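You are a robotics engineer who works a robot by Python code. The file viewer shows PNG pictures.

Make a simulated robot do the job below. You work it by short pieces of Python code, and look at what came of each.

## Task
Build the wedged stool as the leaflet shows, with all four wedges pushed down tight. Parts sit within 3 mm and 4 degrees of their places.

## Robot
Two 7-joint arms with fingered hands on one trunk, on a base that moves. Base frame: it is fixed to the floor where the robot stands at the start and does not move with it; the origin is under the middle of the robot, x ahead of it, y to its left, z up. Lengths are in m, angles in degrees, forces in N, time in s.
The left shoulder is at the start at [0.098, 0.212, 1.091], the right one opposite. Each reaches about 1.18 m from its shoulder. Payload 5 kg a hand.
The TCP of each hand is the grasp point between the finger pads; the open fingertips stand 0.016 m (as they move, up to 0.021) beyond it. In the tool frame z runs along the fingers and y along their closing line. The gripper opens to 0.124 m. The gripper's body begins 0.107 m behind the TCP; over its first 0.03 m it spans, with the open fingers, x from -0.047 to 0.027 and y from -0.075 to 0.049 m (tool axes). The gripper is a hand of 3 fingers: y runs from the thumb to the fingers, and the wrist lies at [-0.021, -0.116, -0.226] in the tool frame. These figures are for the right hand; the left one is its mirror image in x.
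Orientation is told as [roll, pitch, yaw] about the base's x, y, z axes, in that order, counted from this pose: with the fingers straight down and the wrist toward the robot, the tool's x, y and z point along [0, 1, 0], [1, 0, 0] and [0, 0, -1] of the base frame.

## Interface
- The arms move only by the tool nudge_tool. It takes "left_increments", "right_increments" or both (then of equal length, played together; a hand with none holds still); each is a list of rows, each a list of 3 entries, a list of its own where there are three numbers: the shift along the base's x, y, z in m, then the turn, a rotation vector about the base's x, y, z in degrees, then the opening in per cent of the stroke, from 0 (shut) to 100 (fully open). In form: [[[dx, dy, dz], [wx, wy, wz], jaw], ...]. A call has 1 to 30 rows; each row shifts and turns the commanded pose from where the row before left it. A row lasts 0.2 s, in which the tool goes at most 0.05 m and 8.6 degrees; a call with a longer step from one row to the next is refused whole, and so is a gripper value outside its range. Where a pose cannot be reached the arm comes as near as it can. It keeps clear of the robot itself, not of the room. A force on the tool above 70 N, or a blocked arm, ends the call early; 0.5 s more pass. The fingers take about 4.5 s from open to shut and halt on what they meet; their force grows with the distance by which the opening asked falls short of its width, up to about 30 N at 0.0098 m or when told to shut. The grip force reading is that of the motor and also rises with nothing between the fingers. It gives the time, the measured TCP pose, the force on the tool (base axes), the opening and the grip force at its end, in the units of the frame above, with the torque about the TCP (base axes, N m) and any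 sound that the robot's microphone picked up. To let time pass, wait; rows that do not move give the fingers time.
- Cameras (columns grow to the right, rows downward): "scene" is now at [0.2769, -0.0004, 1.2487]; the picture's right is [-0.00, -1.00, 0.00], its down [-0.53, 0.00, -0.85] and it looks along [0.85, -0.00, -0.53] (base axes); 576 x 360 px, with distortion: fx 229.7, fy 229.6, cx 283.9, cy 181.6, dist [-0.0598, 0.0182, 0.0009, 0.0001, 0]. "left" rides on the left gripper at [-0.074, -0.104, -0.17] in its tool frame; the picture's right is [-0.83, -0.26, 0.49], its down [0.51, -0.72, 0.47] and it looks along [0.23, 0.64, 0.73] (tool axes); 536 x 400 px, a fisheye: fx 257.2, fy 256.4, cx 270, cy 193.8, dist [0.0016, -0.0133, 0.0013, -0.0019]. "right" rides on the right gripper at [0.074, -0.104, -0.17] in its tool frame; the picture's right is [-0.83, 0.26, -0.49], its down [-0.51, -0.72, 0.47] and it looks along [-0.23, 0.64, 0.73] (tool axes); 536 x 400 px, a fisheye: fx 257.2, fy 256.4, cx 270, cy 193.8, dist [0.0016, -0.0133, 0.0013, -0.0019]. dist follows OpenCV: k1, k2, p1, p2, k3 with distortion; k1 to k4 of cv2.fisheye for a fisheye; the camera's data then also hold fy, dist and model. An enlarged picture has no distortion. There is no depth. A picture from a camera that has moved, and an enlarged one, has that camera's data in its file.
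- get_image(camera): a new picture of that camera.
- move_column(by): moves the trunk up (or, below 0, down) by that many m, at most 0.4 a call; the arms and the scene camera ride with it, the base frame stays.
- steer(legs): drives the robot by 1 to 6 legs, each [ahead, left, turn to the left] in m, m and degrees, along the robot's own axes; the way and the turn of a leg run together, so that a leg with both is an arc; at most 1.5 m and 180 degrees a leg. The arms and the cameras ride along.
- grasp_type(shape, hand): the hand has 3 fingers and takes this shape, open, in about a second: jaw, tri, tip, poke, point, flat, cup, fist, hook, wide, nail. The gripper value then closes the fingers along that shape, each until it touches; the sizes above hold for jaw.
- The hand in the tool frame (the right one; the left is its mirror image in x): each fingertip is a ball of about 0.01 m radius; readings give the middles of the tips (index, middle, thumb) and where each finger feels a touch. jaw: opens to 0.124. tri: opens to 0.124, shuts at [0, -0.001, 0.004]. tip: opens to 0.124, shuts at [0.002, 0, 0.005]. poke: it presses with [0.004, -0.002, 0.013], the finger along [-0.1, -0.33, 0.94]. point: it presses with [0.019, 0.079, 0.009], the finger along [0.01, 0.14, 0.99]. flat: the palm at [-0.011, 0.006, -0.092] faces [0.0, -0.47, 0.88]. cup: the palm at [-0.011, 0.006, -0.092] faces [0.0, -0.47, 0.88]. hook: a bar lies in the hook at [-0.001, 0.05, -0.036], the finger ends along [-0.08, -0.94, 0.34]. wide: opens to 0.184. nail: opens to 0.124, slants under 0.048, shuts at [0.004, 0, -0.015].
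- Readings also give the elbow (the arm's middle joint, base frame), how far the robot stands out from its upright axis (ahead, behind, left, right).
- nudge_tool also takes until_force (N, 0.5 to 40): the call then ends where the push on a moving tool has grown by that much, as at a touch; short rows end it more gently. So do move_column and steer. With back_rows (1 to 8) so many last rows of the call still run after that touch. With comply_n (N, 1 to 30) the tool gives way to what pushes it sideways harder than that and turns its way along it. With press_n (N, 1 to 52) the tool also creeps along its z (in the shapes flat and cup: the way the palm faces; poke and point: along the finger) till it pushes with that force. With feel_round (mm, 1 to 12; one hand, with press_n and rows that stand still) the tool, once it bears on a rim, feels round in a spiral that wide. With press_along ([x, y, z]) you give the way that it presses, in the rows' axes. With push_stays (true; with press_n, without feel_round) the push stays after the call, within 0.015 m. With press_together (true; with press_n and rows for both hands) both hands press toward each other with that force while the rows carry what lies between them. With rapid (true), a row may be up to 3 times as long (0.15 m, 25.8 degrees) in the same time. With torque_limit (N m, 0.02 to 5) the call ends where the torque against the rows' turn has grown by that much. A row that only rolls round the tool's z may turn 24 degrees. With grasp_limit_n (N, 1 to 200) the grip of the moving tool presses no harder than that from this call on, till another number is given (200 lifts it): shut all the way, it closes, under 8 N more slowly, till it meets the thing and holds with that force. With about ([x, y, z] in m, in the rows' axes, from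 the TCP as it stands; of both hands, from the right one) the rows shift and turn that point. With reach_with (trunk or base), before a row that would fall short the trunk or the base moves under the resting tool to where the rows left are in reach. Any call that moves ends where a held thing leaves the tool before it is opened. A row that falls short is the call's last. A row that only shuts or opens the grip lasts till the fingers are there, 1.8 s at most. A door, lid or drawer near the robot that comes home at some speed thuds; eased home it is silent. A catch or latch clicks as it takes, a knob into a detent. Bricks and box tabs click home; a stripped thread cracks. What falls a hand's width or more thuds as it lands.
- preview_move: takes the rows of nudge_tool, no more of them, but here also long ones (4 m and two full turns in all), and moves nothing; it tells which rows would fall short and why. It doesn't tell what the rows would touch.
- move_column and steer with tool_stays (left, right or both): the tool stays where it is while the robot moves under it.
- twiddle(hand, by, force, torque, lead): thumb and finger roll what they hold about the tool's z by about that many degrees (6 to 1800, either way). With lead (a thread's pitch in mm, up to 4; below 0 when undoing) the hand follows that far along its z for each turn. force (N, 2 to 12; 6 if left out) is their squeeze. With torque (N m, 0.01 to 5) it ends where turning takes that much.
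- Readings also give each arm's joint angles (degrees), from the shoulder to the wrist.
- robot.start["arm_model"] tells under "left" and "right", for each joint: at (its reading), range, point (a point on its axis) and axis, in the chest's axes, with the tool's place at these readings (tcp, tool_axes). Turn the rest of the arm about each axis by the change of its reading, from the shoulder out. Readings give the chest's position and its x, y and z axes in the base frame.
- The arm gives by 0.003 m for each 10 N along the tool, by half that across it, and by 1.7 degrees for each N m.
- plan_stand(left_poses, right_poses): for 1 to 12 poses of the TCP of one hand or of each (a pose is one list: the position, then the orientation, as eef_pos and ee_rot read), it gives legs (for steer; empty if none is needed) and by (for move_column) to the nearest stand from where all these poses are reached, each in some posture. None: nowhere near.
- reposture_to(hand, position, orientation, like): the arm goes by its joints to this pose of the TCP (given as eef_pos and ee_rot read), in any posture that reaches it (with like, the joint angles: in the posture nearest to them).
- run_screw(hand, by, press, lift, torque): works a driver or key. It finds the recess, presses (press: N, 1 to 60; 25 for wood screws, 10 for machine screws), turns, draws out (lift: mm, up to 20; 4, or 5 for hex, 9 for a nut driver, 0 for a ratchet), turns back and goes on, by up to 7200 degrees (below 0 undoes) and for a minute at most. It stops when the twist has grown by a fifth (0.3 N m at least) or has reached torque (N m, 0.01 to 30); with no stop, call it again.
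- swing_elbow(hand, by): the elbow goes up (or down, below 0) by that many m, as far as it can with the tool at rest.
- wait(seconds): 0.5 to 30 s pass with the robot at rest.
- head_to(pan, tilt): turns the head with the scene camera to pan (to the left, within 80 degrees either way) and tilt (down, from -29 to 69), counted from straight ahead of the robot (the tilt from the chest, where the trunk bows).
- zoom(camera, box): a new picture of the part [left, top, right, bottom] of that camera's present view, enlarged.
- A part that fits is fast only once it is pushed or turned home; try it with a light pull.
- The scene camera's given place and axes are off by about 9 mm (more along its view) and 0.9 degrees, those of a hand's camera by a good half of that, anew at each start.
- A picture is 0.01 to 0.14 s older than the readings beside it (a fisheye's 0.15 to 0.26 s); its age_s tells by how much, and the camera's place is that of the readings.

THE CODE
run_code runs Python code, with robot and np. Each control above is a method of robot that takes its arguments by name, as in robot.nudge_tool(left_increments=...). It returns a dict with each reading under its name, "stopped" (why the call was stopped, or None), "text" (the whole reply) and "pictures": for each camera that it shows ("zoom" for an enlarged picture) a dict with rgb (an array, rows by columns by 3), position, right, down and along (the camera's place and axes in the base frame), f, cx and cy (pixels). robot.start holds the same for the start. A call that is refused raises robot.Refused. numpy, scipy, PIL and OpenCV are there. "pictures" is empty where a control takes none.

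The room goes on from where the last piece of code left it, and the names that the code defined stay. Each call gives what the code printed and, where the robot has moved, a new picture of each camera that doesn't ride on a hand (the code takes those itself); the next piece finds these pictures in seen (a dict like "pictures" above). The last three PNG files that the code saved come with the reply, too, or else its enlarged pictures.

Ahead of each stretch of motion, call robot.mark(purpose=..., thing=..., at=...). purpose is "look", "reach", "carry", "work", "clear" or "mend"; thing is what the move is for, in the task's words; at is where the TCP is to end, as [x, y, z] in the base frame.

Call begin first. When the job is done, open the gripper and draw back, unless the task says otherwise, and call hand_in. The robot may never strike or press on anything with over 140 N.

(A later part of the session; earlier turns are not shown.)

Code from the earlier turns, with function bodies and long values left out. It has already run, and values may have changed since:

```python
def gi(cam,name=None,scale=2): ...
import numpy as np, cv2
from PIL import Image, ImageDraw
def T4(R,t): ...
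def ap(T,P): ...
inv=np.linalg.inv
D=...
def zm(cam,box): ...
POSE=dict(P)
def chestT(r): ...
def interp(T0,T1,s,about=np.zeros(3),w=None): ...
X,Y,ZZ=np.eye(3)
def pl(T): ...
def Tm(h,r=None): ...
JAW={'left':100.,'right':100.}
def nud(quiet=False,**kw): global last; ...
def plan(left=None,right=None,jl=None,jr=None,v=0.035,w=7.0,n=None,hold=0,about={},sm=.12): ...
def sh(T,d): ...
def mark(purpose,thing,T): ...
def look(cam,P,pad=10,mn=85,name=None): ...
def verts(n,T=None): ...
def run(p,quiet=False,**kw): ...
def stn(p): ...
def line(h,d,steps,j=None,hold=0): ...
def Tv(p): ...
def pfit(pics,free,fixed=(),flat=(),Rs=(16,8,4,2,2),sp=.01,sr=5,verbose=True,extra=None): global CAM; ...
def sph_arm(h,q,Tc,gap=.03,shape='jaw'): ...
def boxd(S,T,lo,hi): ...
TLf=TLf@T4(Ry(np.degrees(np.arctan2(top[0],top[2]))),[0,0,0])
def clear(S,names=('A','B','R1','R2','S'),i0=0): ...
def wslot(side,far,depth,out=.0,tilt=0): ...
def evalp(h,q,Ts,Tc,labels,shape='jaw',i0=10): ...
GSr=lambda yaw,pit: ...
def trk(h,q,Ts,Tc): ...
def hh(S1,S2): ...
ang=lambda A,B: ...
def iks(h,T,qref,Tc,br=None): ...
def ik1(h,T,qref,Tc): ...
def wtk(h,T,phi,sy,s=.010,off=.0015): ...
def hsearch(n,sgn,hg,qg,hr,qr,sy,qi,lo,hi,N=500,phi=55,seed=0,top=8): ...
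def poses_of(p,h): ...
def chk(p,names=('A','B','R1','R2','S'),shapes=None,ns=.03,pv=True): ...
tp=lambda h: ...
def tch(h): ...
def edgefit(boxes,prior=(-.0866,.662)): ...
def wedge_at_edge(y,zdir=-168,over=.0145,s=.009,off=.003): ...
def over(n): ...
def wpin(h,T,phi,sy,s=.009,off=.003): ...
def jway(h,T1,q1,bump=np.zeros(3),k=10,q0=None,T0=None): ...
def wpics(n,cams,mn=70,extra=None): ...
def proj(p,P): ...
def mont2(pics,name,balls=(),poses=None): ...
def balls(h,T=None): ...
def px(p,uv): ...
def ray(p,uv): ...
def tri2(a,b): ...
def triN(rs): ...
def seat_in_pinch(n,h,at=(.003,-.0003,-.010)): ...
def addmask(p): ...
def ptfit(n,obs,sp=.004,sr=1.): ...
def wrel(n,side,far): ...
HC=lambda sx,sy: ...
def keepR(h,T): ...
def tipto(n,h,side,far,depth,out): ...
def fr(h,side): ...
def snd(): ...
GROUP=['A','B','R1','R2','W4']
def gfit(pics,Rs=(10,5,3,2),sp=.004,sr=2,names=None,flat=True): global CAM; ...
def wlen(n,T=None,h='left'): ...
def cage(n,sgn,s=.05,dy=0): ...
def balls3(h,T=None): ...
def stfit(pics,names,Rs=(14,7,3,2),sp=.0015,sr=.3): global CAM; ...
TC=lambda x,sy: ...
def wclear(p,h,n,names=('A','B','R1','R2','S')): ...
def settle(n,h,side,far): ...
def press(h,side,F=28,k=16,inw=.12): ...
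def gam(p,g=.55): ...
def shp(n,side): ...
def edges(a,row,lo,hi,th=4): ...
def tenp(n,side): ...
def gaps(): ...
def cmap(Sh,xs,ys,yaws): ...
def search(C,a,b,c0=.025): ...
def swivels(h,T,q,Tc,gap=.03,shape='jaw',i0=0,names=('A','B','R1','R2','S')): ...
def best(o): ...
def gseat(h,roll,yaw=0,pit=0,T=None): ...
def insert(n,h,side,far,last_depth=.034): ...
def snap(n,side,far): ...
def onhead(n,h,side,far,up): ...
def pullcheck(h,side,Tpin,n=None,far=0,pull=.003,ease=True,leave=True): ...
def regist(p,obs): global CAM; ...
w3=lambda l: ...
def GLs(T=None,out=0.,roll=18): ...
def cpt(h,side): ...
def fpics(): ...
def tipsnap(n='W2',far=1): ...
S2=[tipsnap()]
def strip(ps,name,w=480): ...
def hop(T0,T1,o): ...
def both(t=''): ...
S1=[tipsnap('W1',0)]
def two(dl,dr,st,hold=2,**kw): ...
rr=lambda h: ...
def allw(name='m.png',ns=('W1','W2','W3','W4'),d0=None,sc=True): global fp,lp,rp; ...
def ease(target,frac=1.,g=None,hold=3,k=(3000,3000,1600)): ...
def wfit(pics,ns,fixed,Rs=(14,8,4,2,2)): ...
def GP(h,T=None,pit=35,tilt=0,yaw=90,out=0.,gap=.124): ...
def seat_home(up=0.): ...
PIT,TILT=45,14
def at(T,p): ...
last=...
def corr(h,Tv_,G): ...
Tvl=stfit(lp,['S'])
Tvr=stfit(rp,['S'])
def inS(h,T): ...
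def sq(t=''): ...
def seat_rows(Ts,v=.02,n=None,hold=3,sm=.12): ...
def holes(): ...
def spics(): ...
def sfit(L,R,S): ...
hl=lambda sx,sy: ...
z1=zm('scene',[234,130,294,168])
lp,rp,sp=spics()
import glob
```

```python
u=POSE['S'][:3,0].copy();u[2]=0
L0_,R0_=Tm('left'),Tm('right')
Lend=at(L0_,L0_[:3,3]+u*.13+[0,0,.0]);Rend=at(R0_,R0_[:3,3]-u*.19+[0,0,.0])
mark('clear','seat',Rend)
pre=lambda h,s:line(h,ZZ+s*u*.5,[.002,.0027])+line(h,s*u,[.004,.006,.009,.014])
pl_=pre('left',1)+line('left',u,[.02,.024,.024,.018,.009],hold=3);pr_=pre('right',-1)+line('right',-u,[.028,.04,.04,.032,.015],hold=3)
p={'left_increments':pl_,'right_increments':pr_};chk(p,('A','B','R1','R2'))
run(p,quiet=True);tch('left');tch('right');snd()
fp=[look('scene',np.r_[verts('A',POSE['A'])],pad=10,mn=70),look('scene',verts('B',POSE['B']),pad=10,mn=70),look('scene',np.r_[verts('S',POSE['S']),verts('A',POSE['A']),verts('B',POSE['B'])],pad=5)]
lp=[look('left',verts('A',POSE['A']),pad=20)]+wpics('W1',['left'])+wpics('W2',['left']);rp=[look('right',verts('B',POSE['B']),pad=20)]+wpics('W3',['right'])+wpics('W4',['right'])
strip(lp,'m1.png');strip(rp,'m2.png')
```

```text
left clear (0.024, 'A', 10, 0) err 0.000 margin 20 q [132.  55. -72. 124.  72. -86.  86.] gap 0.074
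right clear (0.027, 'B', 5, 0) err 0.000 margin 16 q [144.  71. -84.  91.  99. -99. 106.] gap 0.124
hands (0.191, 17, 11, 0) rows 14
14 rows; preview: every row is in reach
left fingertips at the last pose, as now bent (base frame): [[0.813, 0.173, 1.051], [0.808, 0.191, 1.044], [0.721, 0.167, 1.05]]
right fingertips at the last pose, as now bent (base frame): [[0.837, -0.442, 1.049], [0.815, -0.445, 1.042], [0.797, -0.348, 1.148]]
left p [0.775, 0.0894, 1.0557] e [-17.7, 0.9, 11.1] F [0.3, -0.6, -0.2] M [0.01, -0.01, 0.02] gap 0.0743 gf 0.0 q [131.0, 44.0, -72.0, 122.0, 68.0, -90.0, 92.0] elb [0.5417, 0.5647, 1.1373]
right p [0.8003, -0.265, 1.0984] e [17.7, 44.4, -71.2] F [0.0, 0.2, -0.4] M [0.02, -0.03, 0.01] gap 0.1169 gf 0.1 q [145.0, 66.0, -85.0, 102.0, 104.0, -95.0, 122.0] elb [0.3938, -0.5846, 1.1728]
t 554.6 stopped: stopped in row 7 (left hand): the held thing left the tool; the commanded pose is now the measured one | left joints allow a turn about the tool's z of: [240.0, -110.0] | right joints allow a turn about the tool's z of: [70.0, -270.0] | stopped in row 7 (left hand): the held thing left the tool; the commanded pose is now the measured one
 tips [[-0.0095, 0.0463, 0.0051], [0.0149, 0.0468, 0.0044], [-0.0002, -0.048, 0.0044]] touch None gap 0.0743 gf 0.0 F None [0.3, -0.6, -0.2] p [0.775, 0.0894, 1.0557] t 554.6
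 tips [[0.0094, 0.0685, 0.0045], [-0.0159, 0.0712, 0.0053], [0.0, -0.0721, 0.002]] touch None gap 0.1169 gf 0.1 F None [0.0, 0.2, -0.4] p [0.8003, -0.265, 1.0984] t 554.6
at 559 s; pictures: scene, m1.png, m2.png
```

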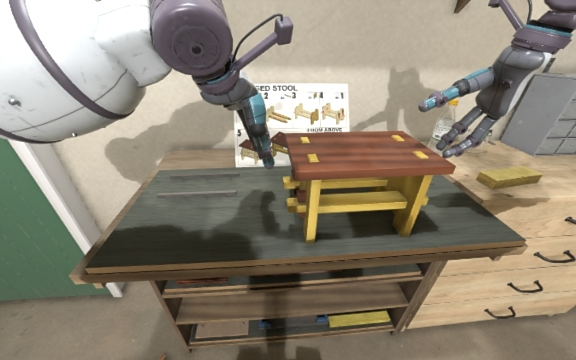

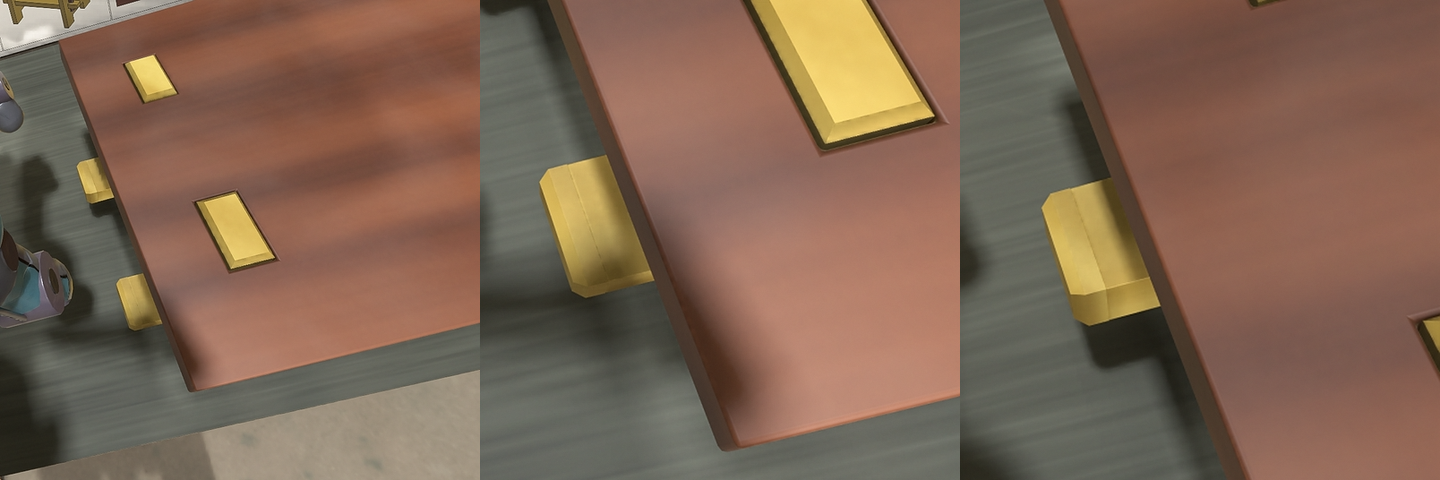

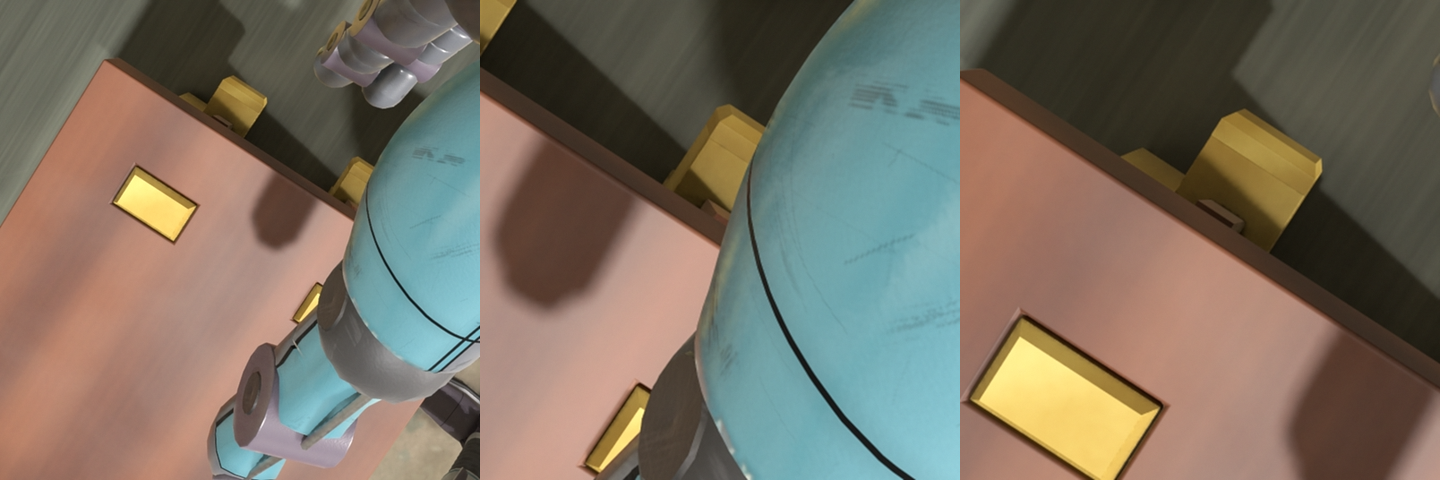

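```python
if 'S' not in GROUP: GROUP.append('S')
fp=[look('scene',np.r_[verts('A',POSE['A'])],pad=10,mn=70),look('scene',verts('B',POSE['B']),pad=10,mn=70),look('scene',np.r_[verts('S',POSE['S']),verts('A',POSE['A']),verts('B',POSE['B'])],pad=5)];wp=wpics('W1',['scene'],mn=50)+wpics('W2',['scene'],mn=50)
gfit(fp+wp,names=['A','B','R1','R2','S']);pfit(fp+wp,['A','B','R1','R2','S'],Rs=(5,3,2,2),sp=.001,sr=1,verbose=False);gaps();holes()
for n,s,f,dd in [('W1','A',0,.045),('W2','A',1,.046),('W3','B',0,.047),('W4','B',1,.045)]: POSE[n]=wslot(s,f,dd)
wfit(wp,['W1','W2'],['A','R1','R2']);mont2(wp,'m1.png');S1.append(tipsnap('W1',0));S2.append(tipsnap());strip([S1[0],S1[-2],S1[-1]],'s2.png');strip([S2[0],S2[-2],S2[-1]],'s4.png')
```

```text
fit: s/A 142/155 0.76 s/B 60/82 0.44 s/R1 91/105 0.30 s/R2 120/149 0.31 s/S 103/209 0.23 s/A 91/103 0.54 s/B 120/152 0.35 s/R1 55/55 0.18 s/R2 88/103 0.36 s/S 132/190 0.26 s/A 141/155 0.73 s/B 122/152 0.33 s/R1 92/105 0.39 s/R2 131/161 0.30 s/S 156/278 0.30 s/A 36/61 0.80 s/R1 46/51 0.79 s/R2 63/79 0.68 s/A 20/33 0.61 s/R1 51/58 1.10 s/R2 15/29 1.10 s/S 19/47 0.35
frame moved [ 0.7  1.  -0. ] [-0.   -0.    0.42]
A moved mm [ 0.6 -0.2 -0.3] deg [-1.    0.06 -0.06] sd [0.4 0.2 0.3] [0.03 0.07 0.03]
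B moved mm [-0.1 -0.   0.7] deg [-0.1  -0.23 -0.15] sd [0.3 0.3 0.3] [0.07 0.07 0.08]
R1 moved mm [-0.2  0.1  0.1] deg [-0.29  1.38  0.06] sd [0.4 0.2 0.3] [0.12 0.24 0.19]
R2 moved mm [ 0.  -0.3  0.2] deg [-0.28  1.23 -0.06] sd [0.4 0.2 0.3] [0.09 0.12 0.12]
S moved mm [-0.  -0.3  0.2] deg [-0.08 -0.09 -0.33] sd [0.3 0.2 0.2] [0.04 0.03 0.06]
R1 A gap at corners [0.45 0.45 0.71 0.71] across,up -0.27 -0.5
R1 B gap at corners [0.72 0.64 0.45 0.37] across,up 0.77 -0.71
R2 A gap at corners [0.63 0.59 0.69 0.64] across,up -0.07 -0.52
R2 B gap at corners [0.52 0.48 0.45 0.42] across,up -0.12 -0.22
side spacing at tenons, feet [219.95 219.94 220.77 220.75]
A near tenon top - hole bottom (along, across, up) mm [ 0.05  0.07 20.23]
A far tenon top - hole bottom (along, across, up) mm [-0.11 -0.09 20.11]
B near tenon top - hole bottom (along, across, up) mm [ 0.61  0.22 19.78]
B far tenon top - hole bottom (along, across, up) mm [ 0.44  0.05 19.64]
W1 moved mm [ 0.  -0.1  0.9] deg [-0.31 -0.87 -0.06] sd [0.1 0.1 0.1] [0.15 0.18 0.26]
W2 moved mm [ 0.1 -0.4 -0. ] deg [-0.02 -4.17 -0.23] sd [0.1 0.2 0.9] [0.21 2.06 0.29]
W1 tip (out,across,up) mm [ -0.4  -0.5 -44. ] head [ 0.1  0.5 26.5] rot [-0.8  0.4 -0.1]
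W2 tip (out,across,up) mm [ -0.7  -2.6 -45.8] head [-0.1  2.5 24.5] rot [-4.2  0.4 -0.2]
at 566 s; pictures: m1.png, s2.png, s4.png
```

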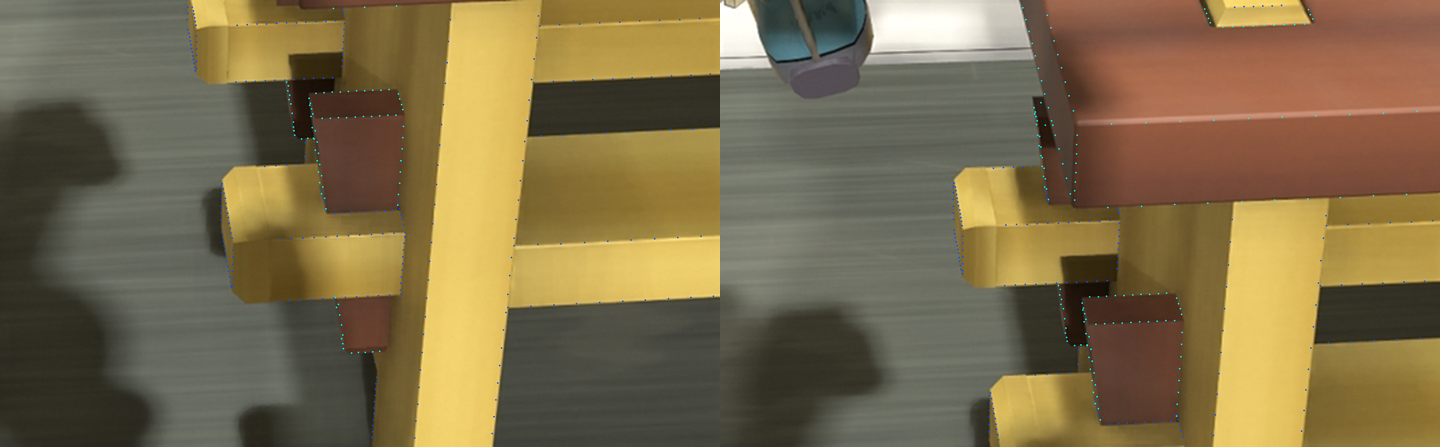

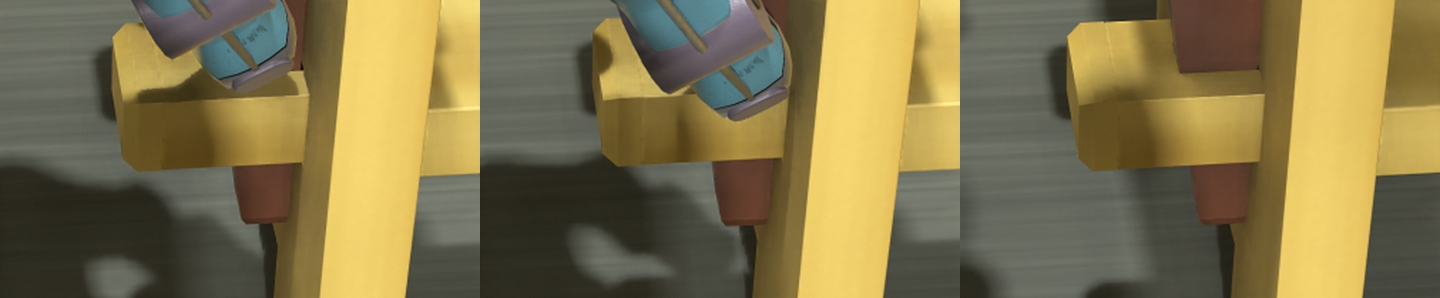

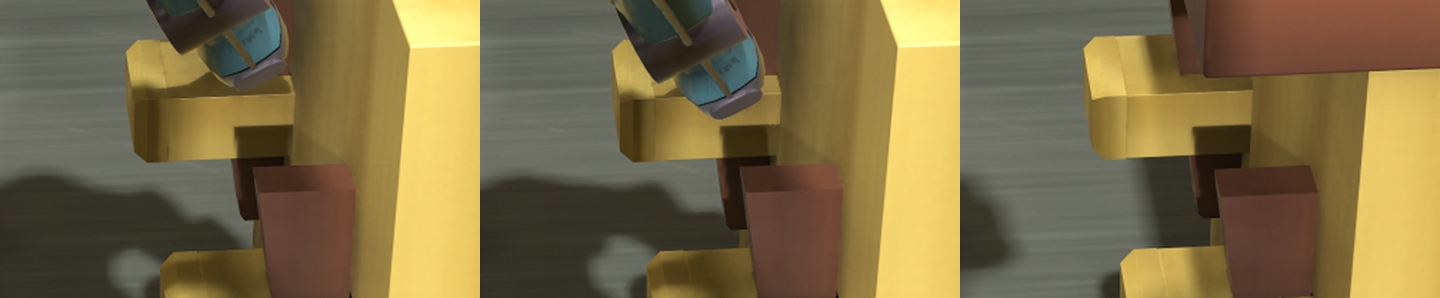

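```python
print(TLf.round(3))
def leafpt(cam,uv):
    p=gi(cam);return p
def rect(p,y0,y1,z0,z1,s=12000):
    ys=np.linspace(y1,y0,int((y1-y0)*s));zs=np.linspace(z1,z0,int((z1-z0)*s));Yg,Zg=np.meshgrid(ys,zs);P=ap(TLf,np.c_[np.zeros(Yg.size),Yg.ravel(),Zg.ravel()]);q=proj(p,p['cam'],P).reshape(*Yg.shape,2).astype(np.float32)
    return cv2.remap(p['rgb'],q[...,0],q[...,1],cv2.INTER_CUBIC)
import cv2
pp=look('left',ap(TLf,[[0,y,z] for y in(0,.39) for z in(0,.28)]),pad=5);Image.fromarray(rect(pp,-.02,.41,-.02,.3,2500)).save('m1.png')
```

```text
[[ 0.893 -0.144  0.426  1.105]
 [ 0.13   0.99   0.062 -0.196]
 [-0.431  0.     0.902  0.854]
 [ 0.     0.     0.     1.   ]]
at 568 s; pictures: m1.png
```

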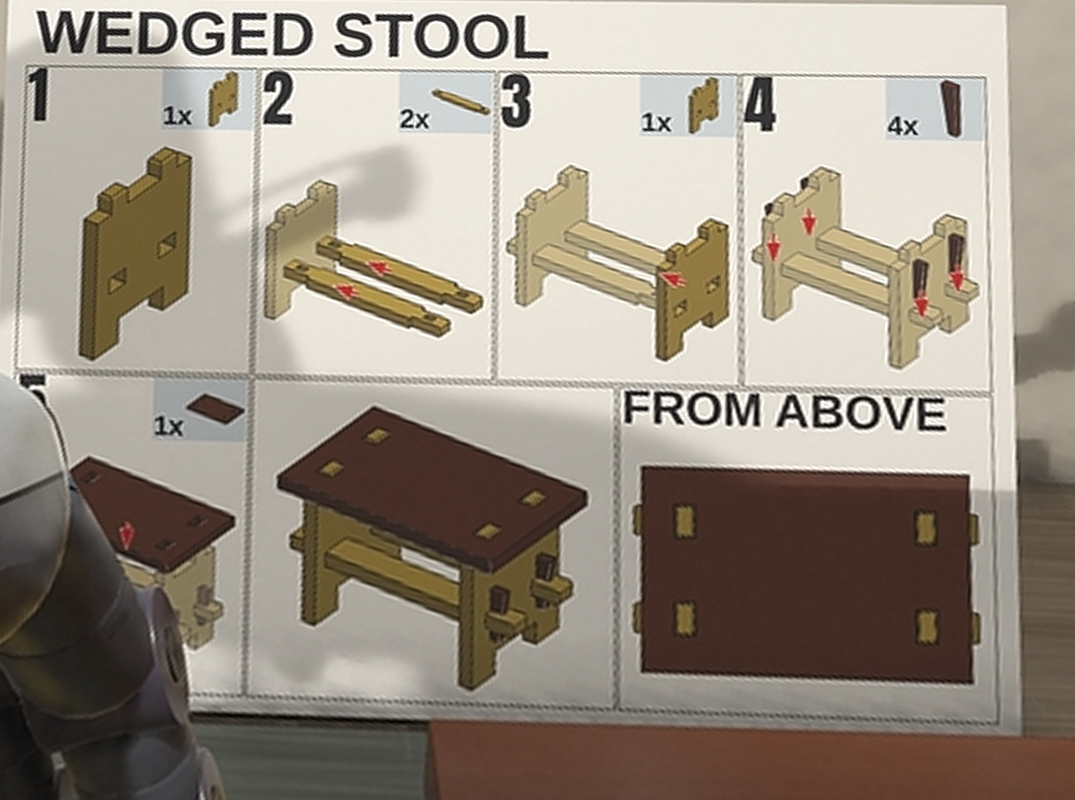

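```python
y0,y1,z0,z1=.41-600/2500,.41-440/2500,.3-700/2500,.3-530/2500
pp=look('left',ap(TLf,[[0,y,z] for y in(y0,y1) for z in(z0,z1)]),pad=2,mn=50);im=rect(pp,y0,y1,z0,z1,20000);im=np.clip((im/255.)**.6*290,0,255).astype(np.uint8);Image.fromarray(im).save('m1.png');print(im.shape)
```

```text
(1360, 1280, 3)
at 570 s; pictures: m1.png
```

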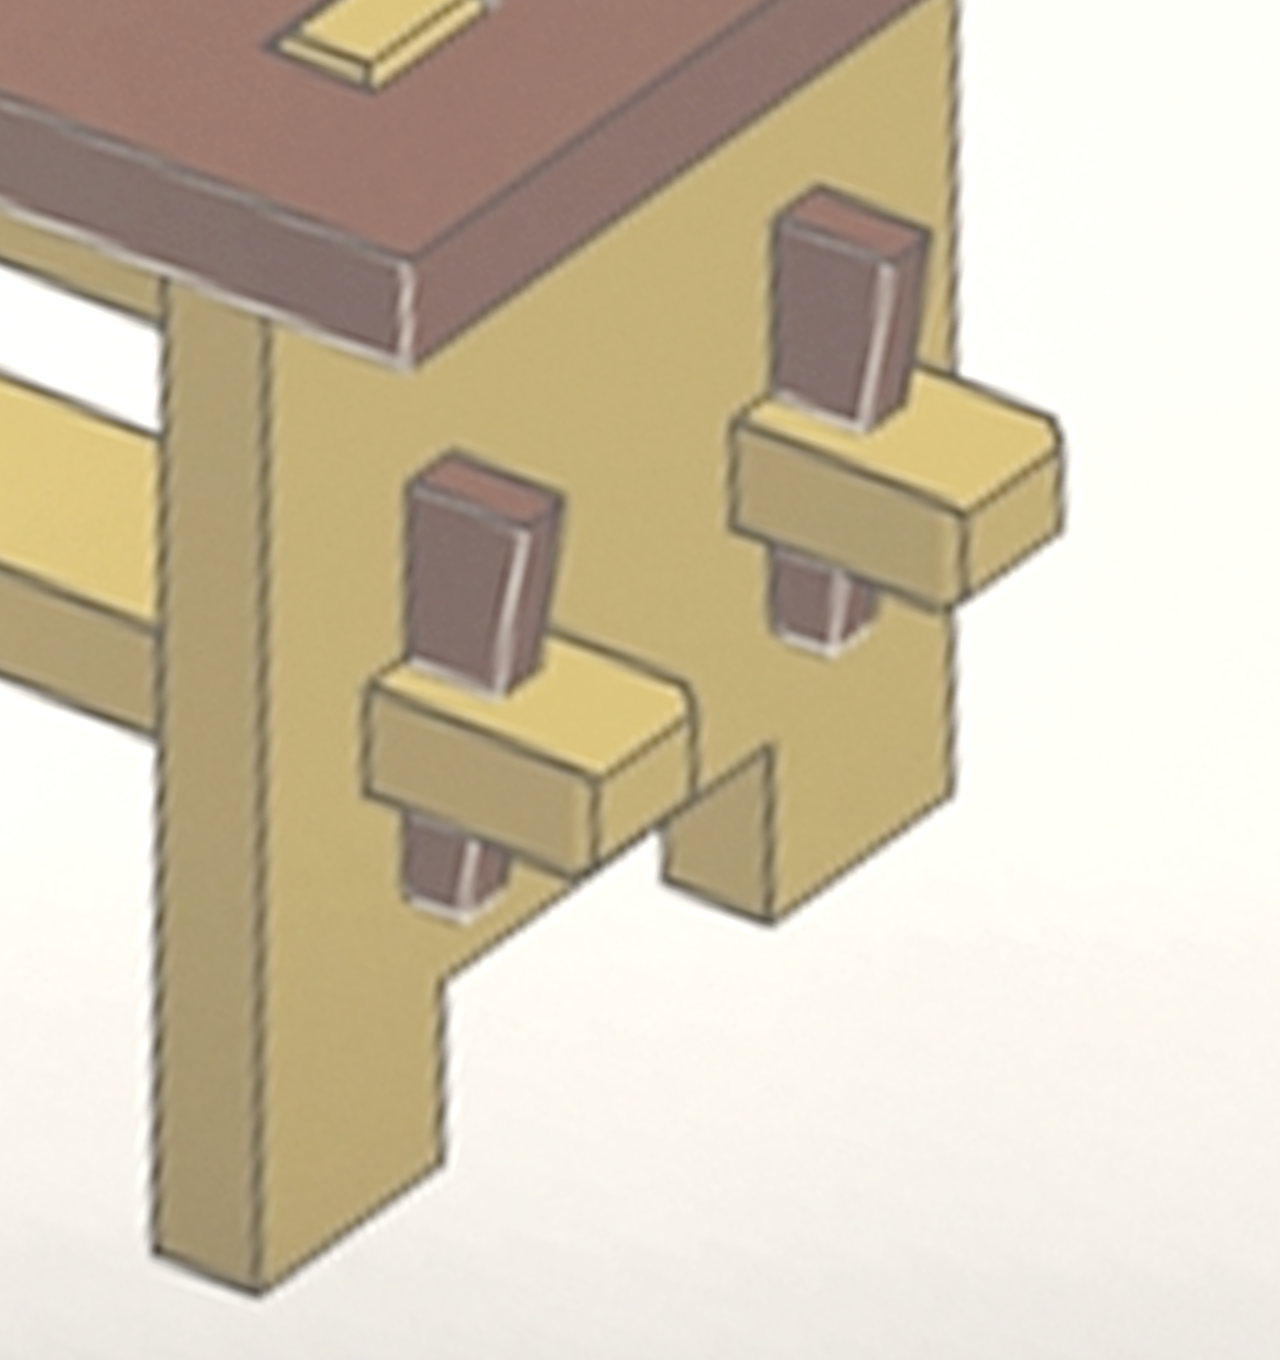

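```python
def GW(h,roll=58,out=0.,up=0.,tips=None,xo=.0238):
    """index on the far head, thumb on the near head"""
    side='A' if h=='left' else 'B';sg=1 if h=='left' else -1;S=POSE[side];ov=S[:3,0]*[1,1,0];ov/=np.linalg.norm(ov)
    ti,tt=(np.array([-sg*.0025,.044,.005]),np.array([0,-.046,.0035])) if tips is None else (np.array(tips[0]),np.array(tips[2]))
    hd=lambda n,r:ap(POSE[n],[xo-D['T']/2-D['w1']/2,0,0])+[0,0,r]
    ci,ct=(hd('W2',.0085),hd('W1',.0095)) if h=='left' else (hd('W4',.0085),hd('W3',.0095))
    z=-ov*np.sin(np.radians(roll))-ZZ*np.cos(np.radians(roll))
    def fr_(a,z): a=a/np.linalg.norm(a);z=z-a*(z@a);z/=np.linalg.norm(z);return np.c_[np.cross(a,z),a,z]
    R=fr_(ci-ct,z)@fr_(ti-tt,np.array([0,0,1.])).T;return T4(R,(ci+ct)/2-R@(ti+tt)/2+ov*out+[0,0,up])
POSE['W2']=wslot('A',1,.044);POSE['W3']=wslot('B',0,.045);POSE['W4']=wslot('B',1,.044)
Tc=chestT(last)
for h in JAW:
    for roll in (52,58,64):
        G=GW(h,roll);s=ik1(h,G,[130,60,-80,110,80,-50,80],Tc);print(h,roll,np.round(pl(G),3),s[0].round(),round(s[1]),s[2][3].round(2),clear(sph_arm(h,s[0],Tc,.07,'tip'),('S',)),clear(sph_arm(h,s[0],Tc,.07,'tip'),('A','B')))
L0_,R0_=Tm('left'),Tm('right');PL=GW('left',58,.045,.012);PR=GW('right',58,.045,.012)
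p=plan(left=[at(interp(L0_,PL,.5),(L0_[:3,3]+PL[:3,3])/2+u*.01),PL],right=[at(interp(R0_,PR,.3),R0_[:3,3]-u*.035+[0,0,-.008]),at(interp(R0_,PR,.7),PR[:3,3]-u*.025+[0,0,.045]),PR],jl=56,jr=100,hold=0)
chk(p,shapes={'left':'tip'})
```

```text
left 52 [  0.78    0.029   0.995 -51.99    1.132   7.17 ] [119.  53. -79. 128.  50. -51. 114.] 16 [0.5  0.62 1.06] (0.013, 'S', 2) (0.003, 'A', 10)
left 58 [  0.78    0.029   0.994 -57.989   1.31    7.091] [116.  54. -78. 128.  46. -45. 118.] 16 [0.48 0.63 1.05] (0.017, 'S', 11) (0.003, 'A', 10)
left 64 [  0.78    0.029   0.994 -63.988   1.478   6.994] [111.  55. -75. 129.  41. -40. 122.] 15 [0.47 0.63 1.02] (0.019, 'S', 11) (0.003, 'A', 10)
right 52 [ 0.807 -0.246  0.994 51.993  1.003  3.778] [114.  79. -73. 108. 118. -41.  32.] 36 [ 0.31 -0.63  1.08] (0.013, 'S', 2) (0.003, 'B', 10)
right 58 [ 0.807 -0.246  0.994 57.992  1.18   3.858] [110.  79. -71. 107. 126. -38.  27.] 37 [ 0.3  -0.63  1.07] (0.018, 'S', 11) (0.003, 'B', 10)
right 64 [ 0.807 -0.246  0.993 63.991  1.348  3.955] [103.  79. -66. 106. 134. -37.  22.] 30 [ 0.3  -0.63  1.06] (0.02, 'S', 11) (0.003, 'B', 10)
left clear (0.032, 'S', 10, 0) err 0.000 margin 15 q [106.  58. -65. 129.  53. -47. 108.] gap 0.069
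right clear (0.018, 'S', 10, 10) err 0.000 margin 21 q [119.  81. -80. 103. 133. -42.  20.] gap 0.124
hands (0.276, 17, 10, 0) rows 14
14 rows; preview: every row is in reach
left fingertips at the last pose, as now bent (base frame): [[0.822, 0.071, 1.011], [0.821, 0.084, 0.99], [0.728, 0.065, 1.006]]
right fingertips at the last pose, as now bent (base frame): [[0.879, -0.277, 1.01], [0.883, -0.289, 0.989], [0.74, -0.294, 1.007]]
at 572 s; pictures: scene
```

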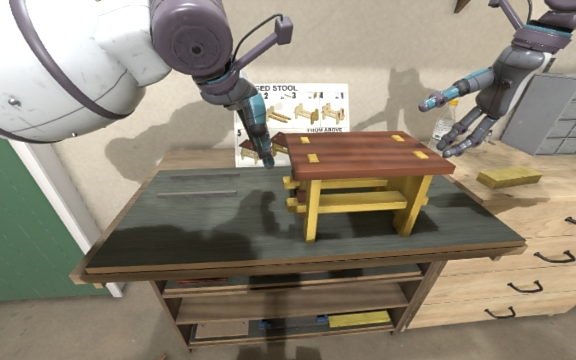

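```python
ROLL=52;mark('reach','wedges',GW('left',ROLL))
last=robot.grasp_type(shape='tip',hand='left');JAW['left']=100
L0_,R0_=Tm('left'),Tm('right');PL=GW('left',ROLL,.04,.012);PR=GW('right',ROLL,.045,.012)
p=plan(left=[at(interp(L0_,PL,.5),(L0_[:3,3]+PL[:3,3])/2+u*.01),PL],right=[at(interp(R0_,PR,.3),R0_[:3,3]-u*.045+[0,0,-.006]),at(interp(R0_,PR,.72),PR[:3,3]-u*.038+[0,0,.045]),PR],jl=56,jr=100,hold=0)
chk(p,pv=False);run(p,quiet=True)
if not last['stopped']:
    last=robot.grasp_type(shape='tip',hand='right');JAW['right']=100;last=robot.wait(seconds=.5);tch('left');tch('right')
    lp=[look('left',verts('A',POSE['A']),pad=20)]+wpics('W1',['left'])+wpics('W2',['left']);rp=[look('right',verts('B',POSE['B']),pad=20)]+wpics('W3',['right'])+wpics('W4',['right'])
    strip(lp,'m1.png');strip(rp,'m2.png')
```

```text
left clear (0.029, 'S', 10, 10) err 0.000 margin 15 q [110.  56. -66. 129.  56. -53. 105.] gap 0.069
right clear (0.025, 'S', 10, 11) err 0.000 margin 21 q [121.  80. -80. 104. 125. -44.  25.] gap 0.124
hands (0.276, 17, 10, 0) rows 14
 tips [[0.0005, 0.0448, 0.0048], [0.0126, -0.004, -0.057], [-0.0002, -0.0459, 0.0033]] touch None gap 0.0695 gf 0.1 F [0.02, -0.05, 0.02] [-0.1, -0.5, 0.8] p [0.7759, 0.0706, 1.0071] t 578.8
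 tips [[0.0004, 0.0653, 0.0053], [-0.0127, -0.0035, -0.0569], [0.0, -0.0721, 0.002]] touch None gap 0.1119 gf 0.1 F [0.06, -0.1, 0.12] [0.9, 0.1, 0.4] p [0.811, -0.2913, 1.0053] t 578.8
at 582 s; pictures: scene, m1.png, m2.png
```

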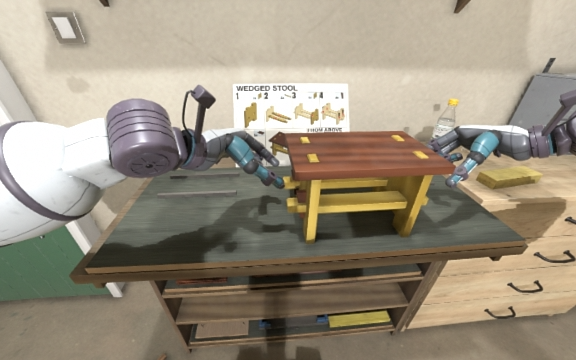

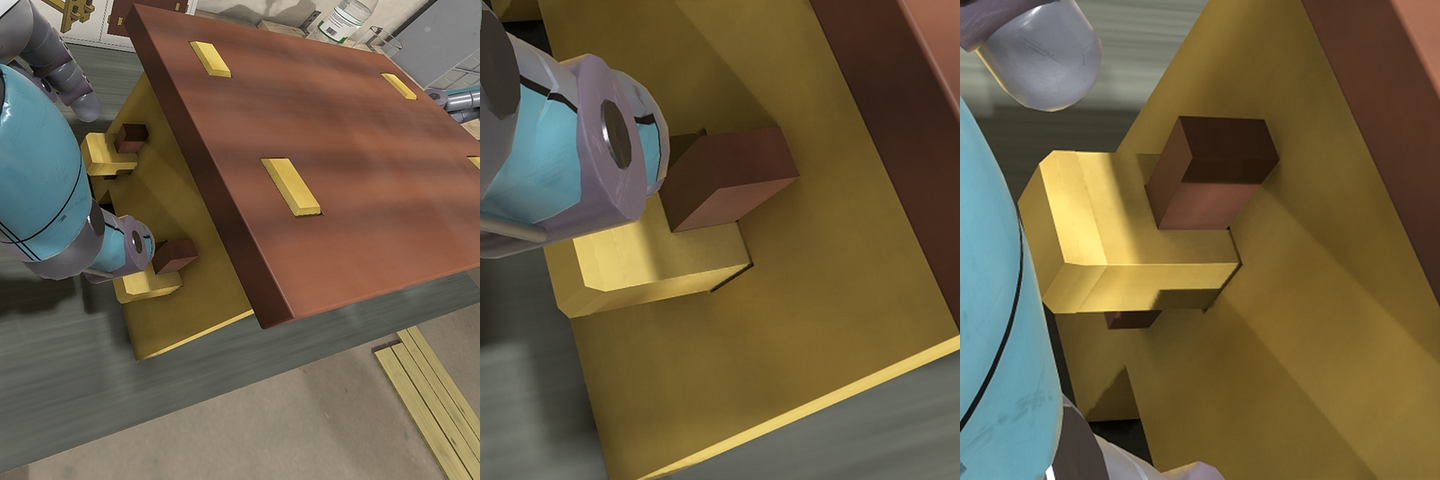

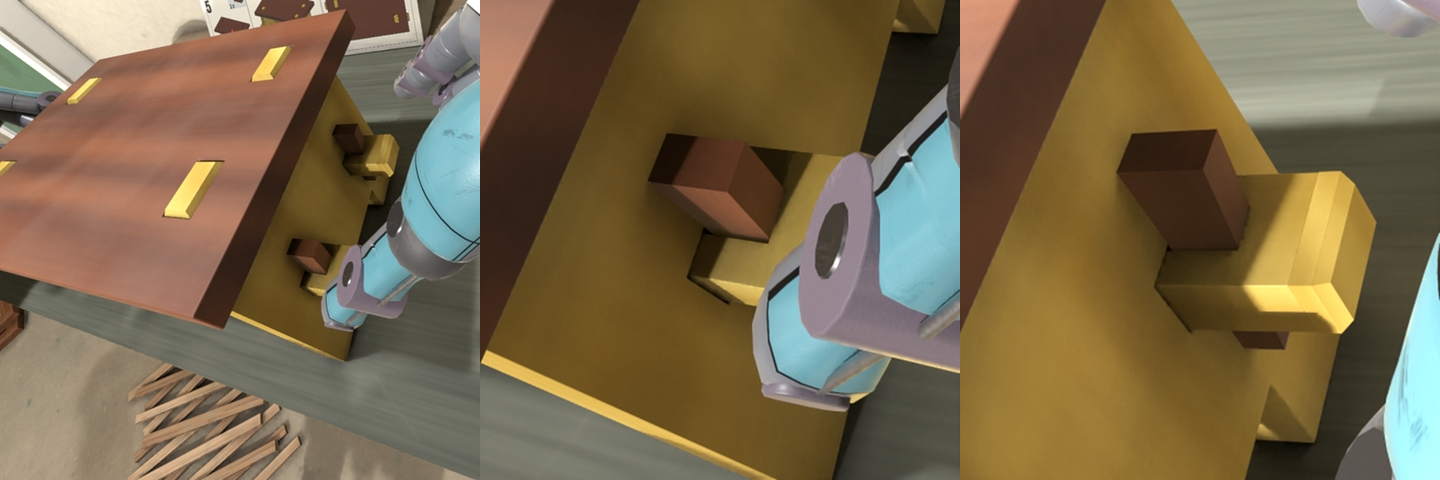

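```python
import io,contextlib
def fpics(): return [look('scene',np.r_[verts('A',POSE['A'])],pad=10,mn=70),look('scene',verts('B',POSE['B']),pad=10,mn=70),look('scene',np.r_[verts('S',POSE['S']),verts('A',POSE['A']),verts('B',POSE['B'])],pad=5)]
def final(name='m1.png',d0=.0445,new=True):
    global lp,rp,fp,Tvl,Tvr
    if new: lp=[look('left',verts('A',POSE['A']),pad=20)]+wpics('W1',['left'])+wpics('W2',['left']);rp=[look('right',verts('B',POSE['B']),pad=20)]+wpics('W3',['right'])+wpics('W4',['right'])
    fp=fpics();N=['A','B','R1','R2','S']
    with contextlib.redirect_stdout(io.StringIO()) as f:
        gfit(fp,names=N)
        for P in(lp,rp):
            stfit(P[:1],N,Rs=(10,5,3,2),sp=.003,sr=.4)
            for q in P[1:]:
                if stn(q)!=stn(P[0]): stfit([q],N,Rs=(24,12,6,3,2),sp=.003,sr=.3)
        pfit(fp+lp+rp,N,Rs=(8,4,2,2),sp=.001,sr=1,verbose=False)
    print([l for l in f.getvalue().split('\n') if l.startswith(('frame','tool'))]);gaps();holes()
    for n,s,f in [('W1','A',0),('W2','A',1),('W3','B',0),('W4','B',1)]: POSE[n]=wslot(s,f,d0)
    wp=wpics('W1',['scene'],mn=50)
    with contextlib.redirect_stdout(io.StringIO()) as f:
        wfit(lp+wp,['W1','W2'],['A','R1','R2','S']);wfit(rp,['W3','W4'],['B','R1','R2','S'])
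    print('\n'.join(l for l in f.getvalue().split('\n') if 'tip' in l));Tvl,Tvr=Tv(lp[0]),Tv(rp[0])
    if name: mont2(lp[1:]+rp[1:],name,balls3('left',Tvl)[::2]+balls3('right',Tvr)[::2])
final()
```

```text
['frame moved [ 0.  -0.1 -0. ] [-0.    0.   -0.06]', 'tool by vision - reading [-0.9 -2.2  0.1] [ 0.2   0.02 -0.31]', 'tool by vision - reading [0.3 0.1 1.3] [ 0.01 -0.12 -0.14]']
R1 A gap at corners [0.5  0.46 0.51 0.47] across,up 0.4 -0.49
R1 B gap at corners [0.6  0.52 0.65 0.58] across,up 0.35 -0.63
R2 A gap at corners [0.48 0.41 0.42 0.35] across,up -0.09 -0.35
R2 B gap at corners [0.77 0.72 0.89 0.84] across,up 0.28 0.06
side spacing at tenons, feet [219.72 219.86 220.87 221.02]
A near tenon top - hole bottom (along, across, up) mm [-0.4  -0.64 19.89]
A far tenon top - hole bottom (along, across, up) mm [-0.56 -0.81 19.63]
B near tenon top - hole bottom (along, across, up) mm [ 0.25 -0.17 19.53]
B far tenon top - hole bottom (along, across, up) mm [ 0.24 -0.34 19.43]
W1 tip (out,across,up) mm [ -0.3  -0.8 -43.7] head [ 0.2  0.9 26.8] rot [-1.4  0.4  0.3]
W2 tip (out,across,up) mm [ -0.7  -0.7 -45.3] head [-0.1  0.7 25.3] rot [-1.1  0.5  0.1]
W3 tip (out,across,up) mm [  1.5  -0.4 -44.2] head [ 0.7  0.4 26.3] rot [-0.7 -0.6  0. ]
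W4 tip (out,across,up) mm [ -0.2  -0.3 -43.9] head [ 0.   0.3 26.7] rot [-0.4  0.2 -0.1]
at 590 s; pictures: m1.png
```

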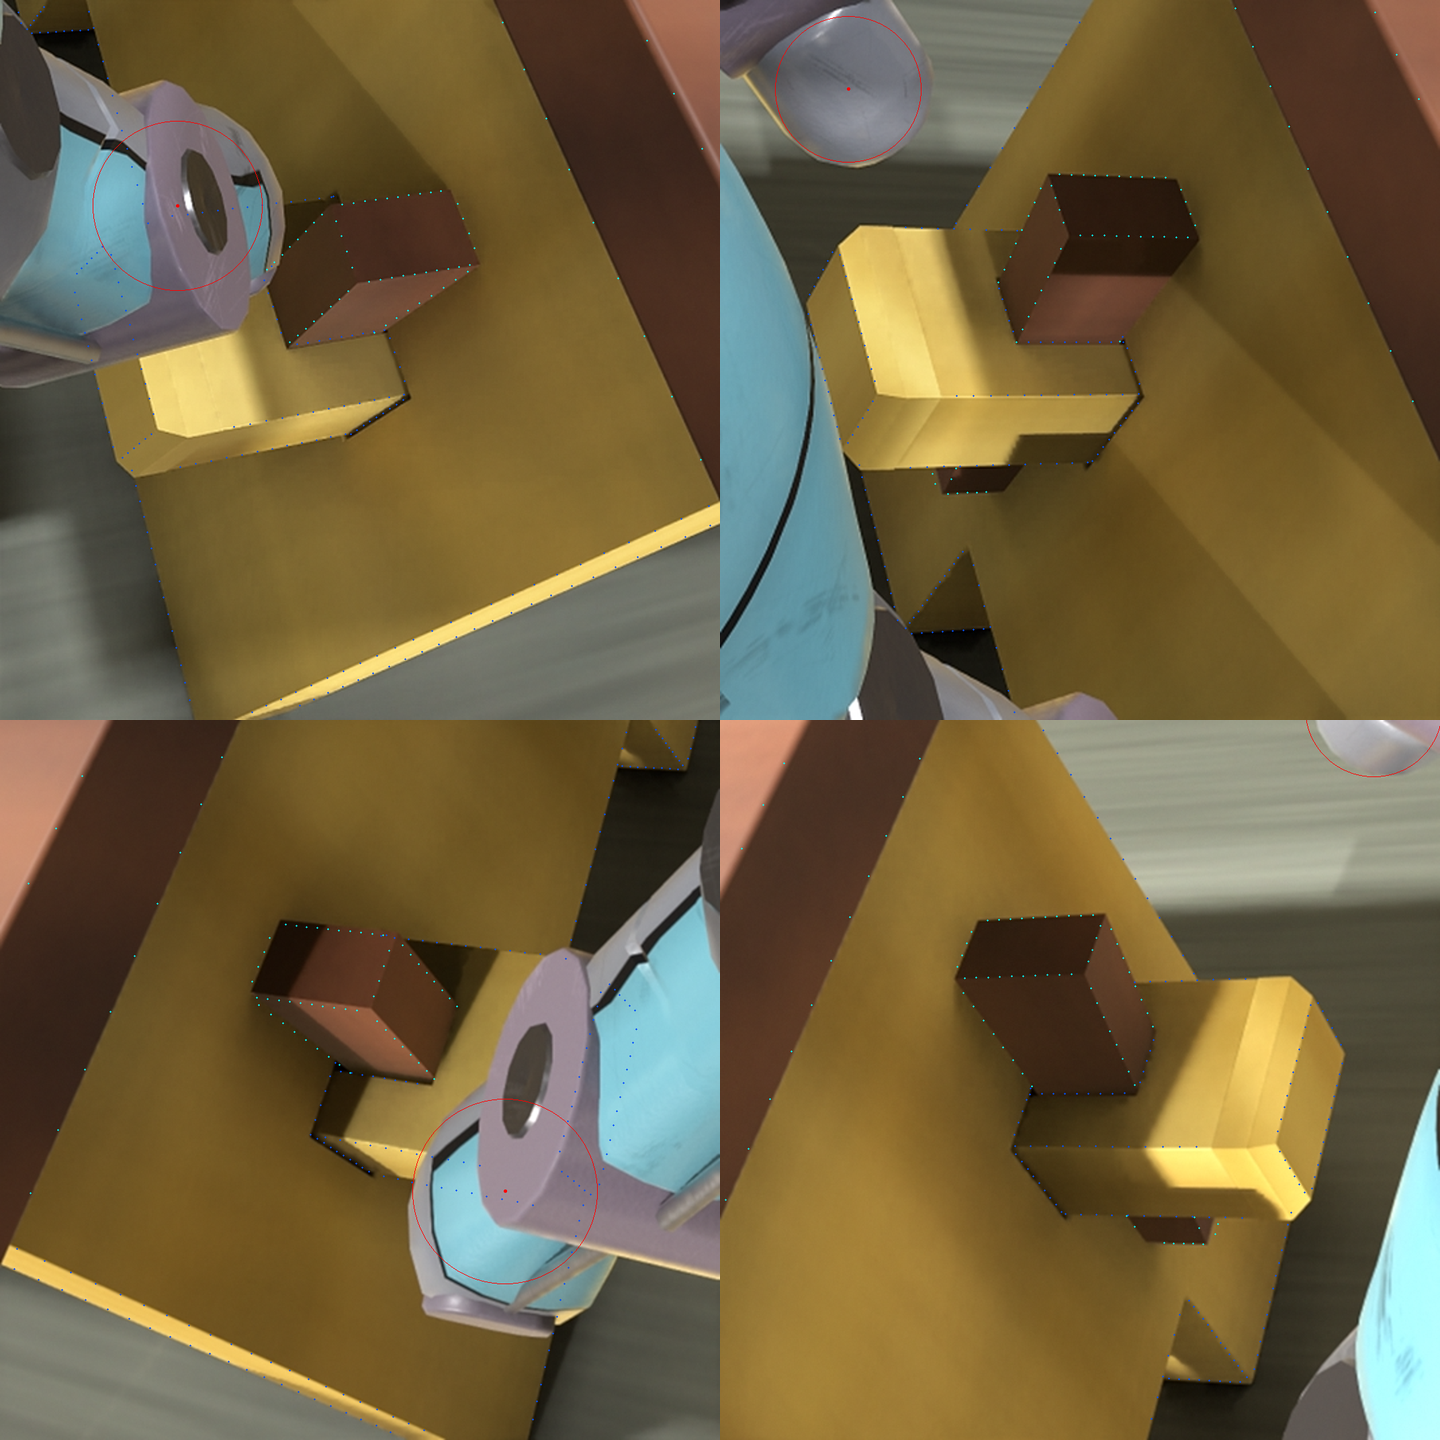

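```python
tl=last['left_fingertips'];tr=[[-a[0],a[1],a[2]] for a in tl]
GL=corr('left',Tvl,GW('left',ROLL,0,.0025,tl,.0242));GR=corr('right',Tvr,GW('right',ROLL,0,.0025,tr,.0242));oa=POSE['A'][:3,0];o=POSE['B'][:3,0]
p=plan(left=[sh(GL,oa*.006+[0,0,.005]),GL],right=[sh(GR,o*.006+[0,0,.005]),GR],jl=56,jr=56,n=7,hold=3);run(p,quiet=True);tch('left');tch('right')
lp=[look('left',verts('A',POSE['A']),pad=20)]+wpics('W1',['left'])+wpics('W2',['left']);rp=[look('right',verts('B',POSE['B']),pad=20)]+wpics('W3',['right'])+wpics('W4',['right'])
N=['A','B','R1','R2','S'];Tvl=stfit(lp[:1],N);Tvr=stfit(rp[:1],N)
def overheads():
    for h,T,ns in(('left',Tvl,('W2','W1')),('right',Tvr,('W4','W3'))):
        for (c,r),n in zip(balls3(h,T)[::2],ns): print(n,'ball over head: from wall, across, gap',((ap(inv(POSE[n]),c)+[D['w1']/2,0,-r])*1000).round(1))
overheads();mont2(lp[1:]+rp[1:],'m1.png',balls3('left',Tvl)[::2]+balls3('right',Tvr)[::2]);strip([look('scene',verts('W1',POSE['W1']),pad=14,mn=60)],'m2.png',900)
```

```text
tips [[0.0005, 0.0448, 0.0048], [0.0126, -0.004, -0.057], [-0.0002, -0.0459, 0.0033]] touch None gap 0.0695 gf 0.0 F [0.28, -0.23, -0.24] [0.1, 0.5, -0.2] p [0.7804, 0.0289, 0.9997] t 594.1
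 tips [[0.0006, 0.0445, 0.0045], [-0.0127, -0.0035, -0.0569], [0.0, -0.0442, 0.002]] touch [[-0.0067, 0.047, 0.0153], None, None] gap 0.0679 gf 0.0 F [-0.35, 0.07, 0.84] [-1.1, -0.2, 1.4] p [0.8079, -0.2468, 0.9993] t 594.1
fit: l/A 106/169 0.18 l/B 25/26 0.06 l/R1 1/60 1.96 l/R2 33/66 0.08 l/S 121/192 0.16
tool by vision - reading [ 0.  -1.  -1.8] [ 0.1   0.18 -0.14]
fit: r/A 25/26 0.12 r/B 101/170 0.25 r/R1 13/60 0.09 r/R2 32/60 0.82 r/S 112/201 0.29
tool by vision - reading [-0.1  1.3 -0.3] [-0.   -0.19 -0.18]
W2 ball over head: from wall, across, gap [14.7 -1.   3.1]
W1 ball over head: from wall, across, gap [14.6 -1.2  2.9]
W4 ball over head: from wall, across, gap [15.3  0.2  4.2]
W3 ball over head: from wall, across, gap [17.   2.2  4.2]
at 594 s; pictures: scene, m1.png, m2.png
```

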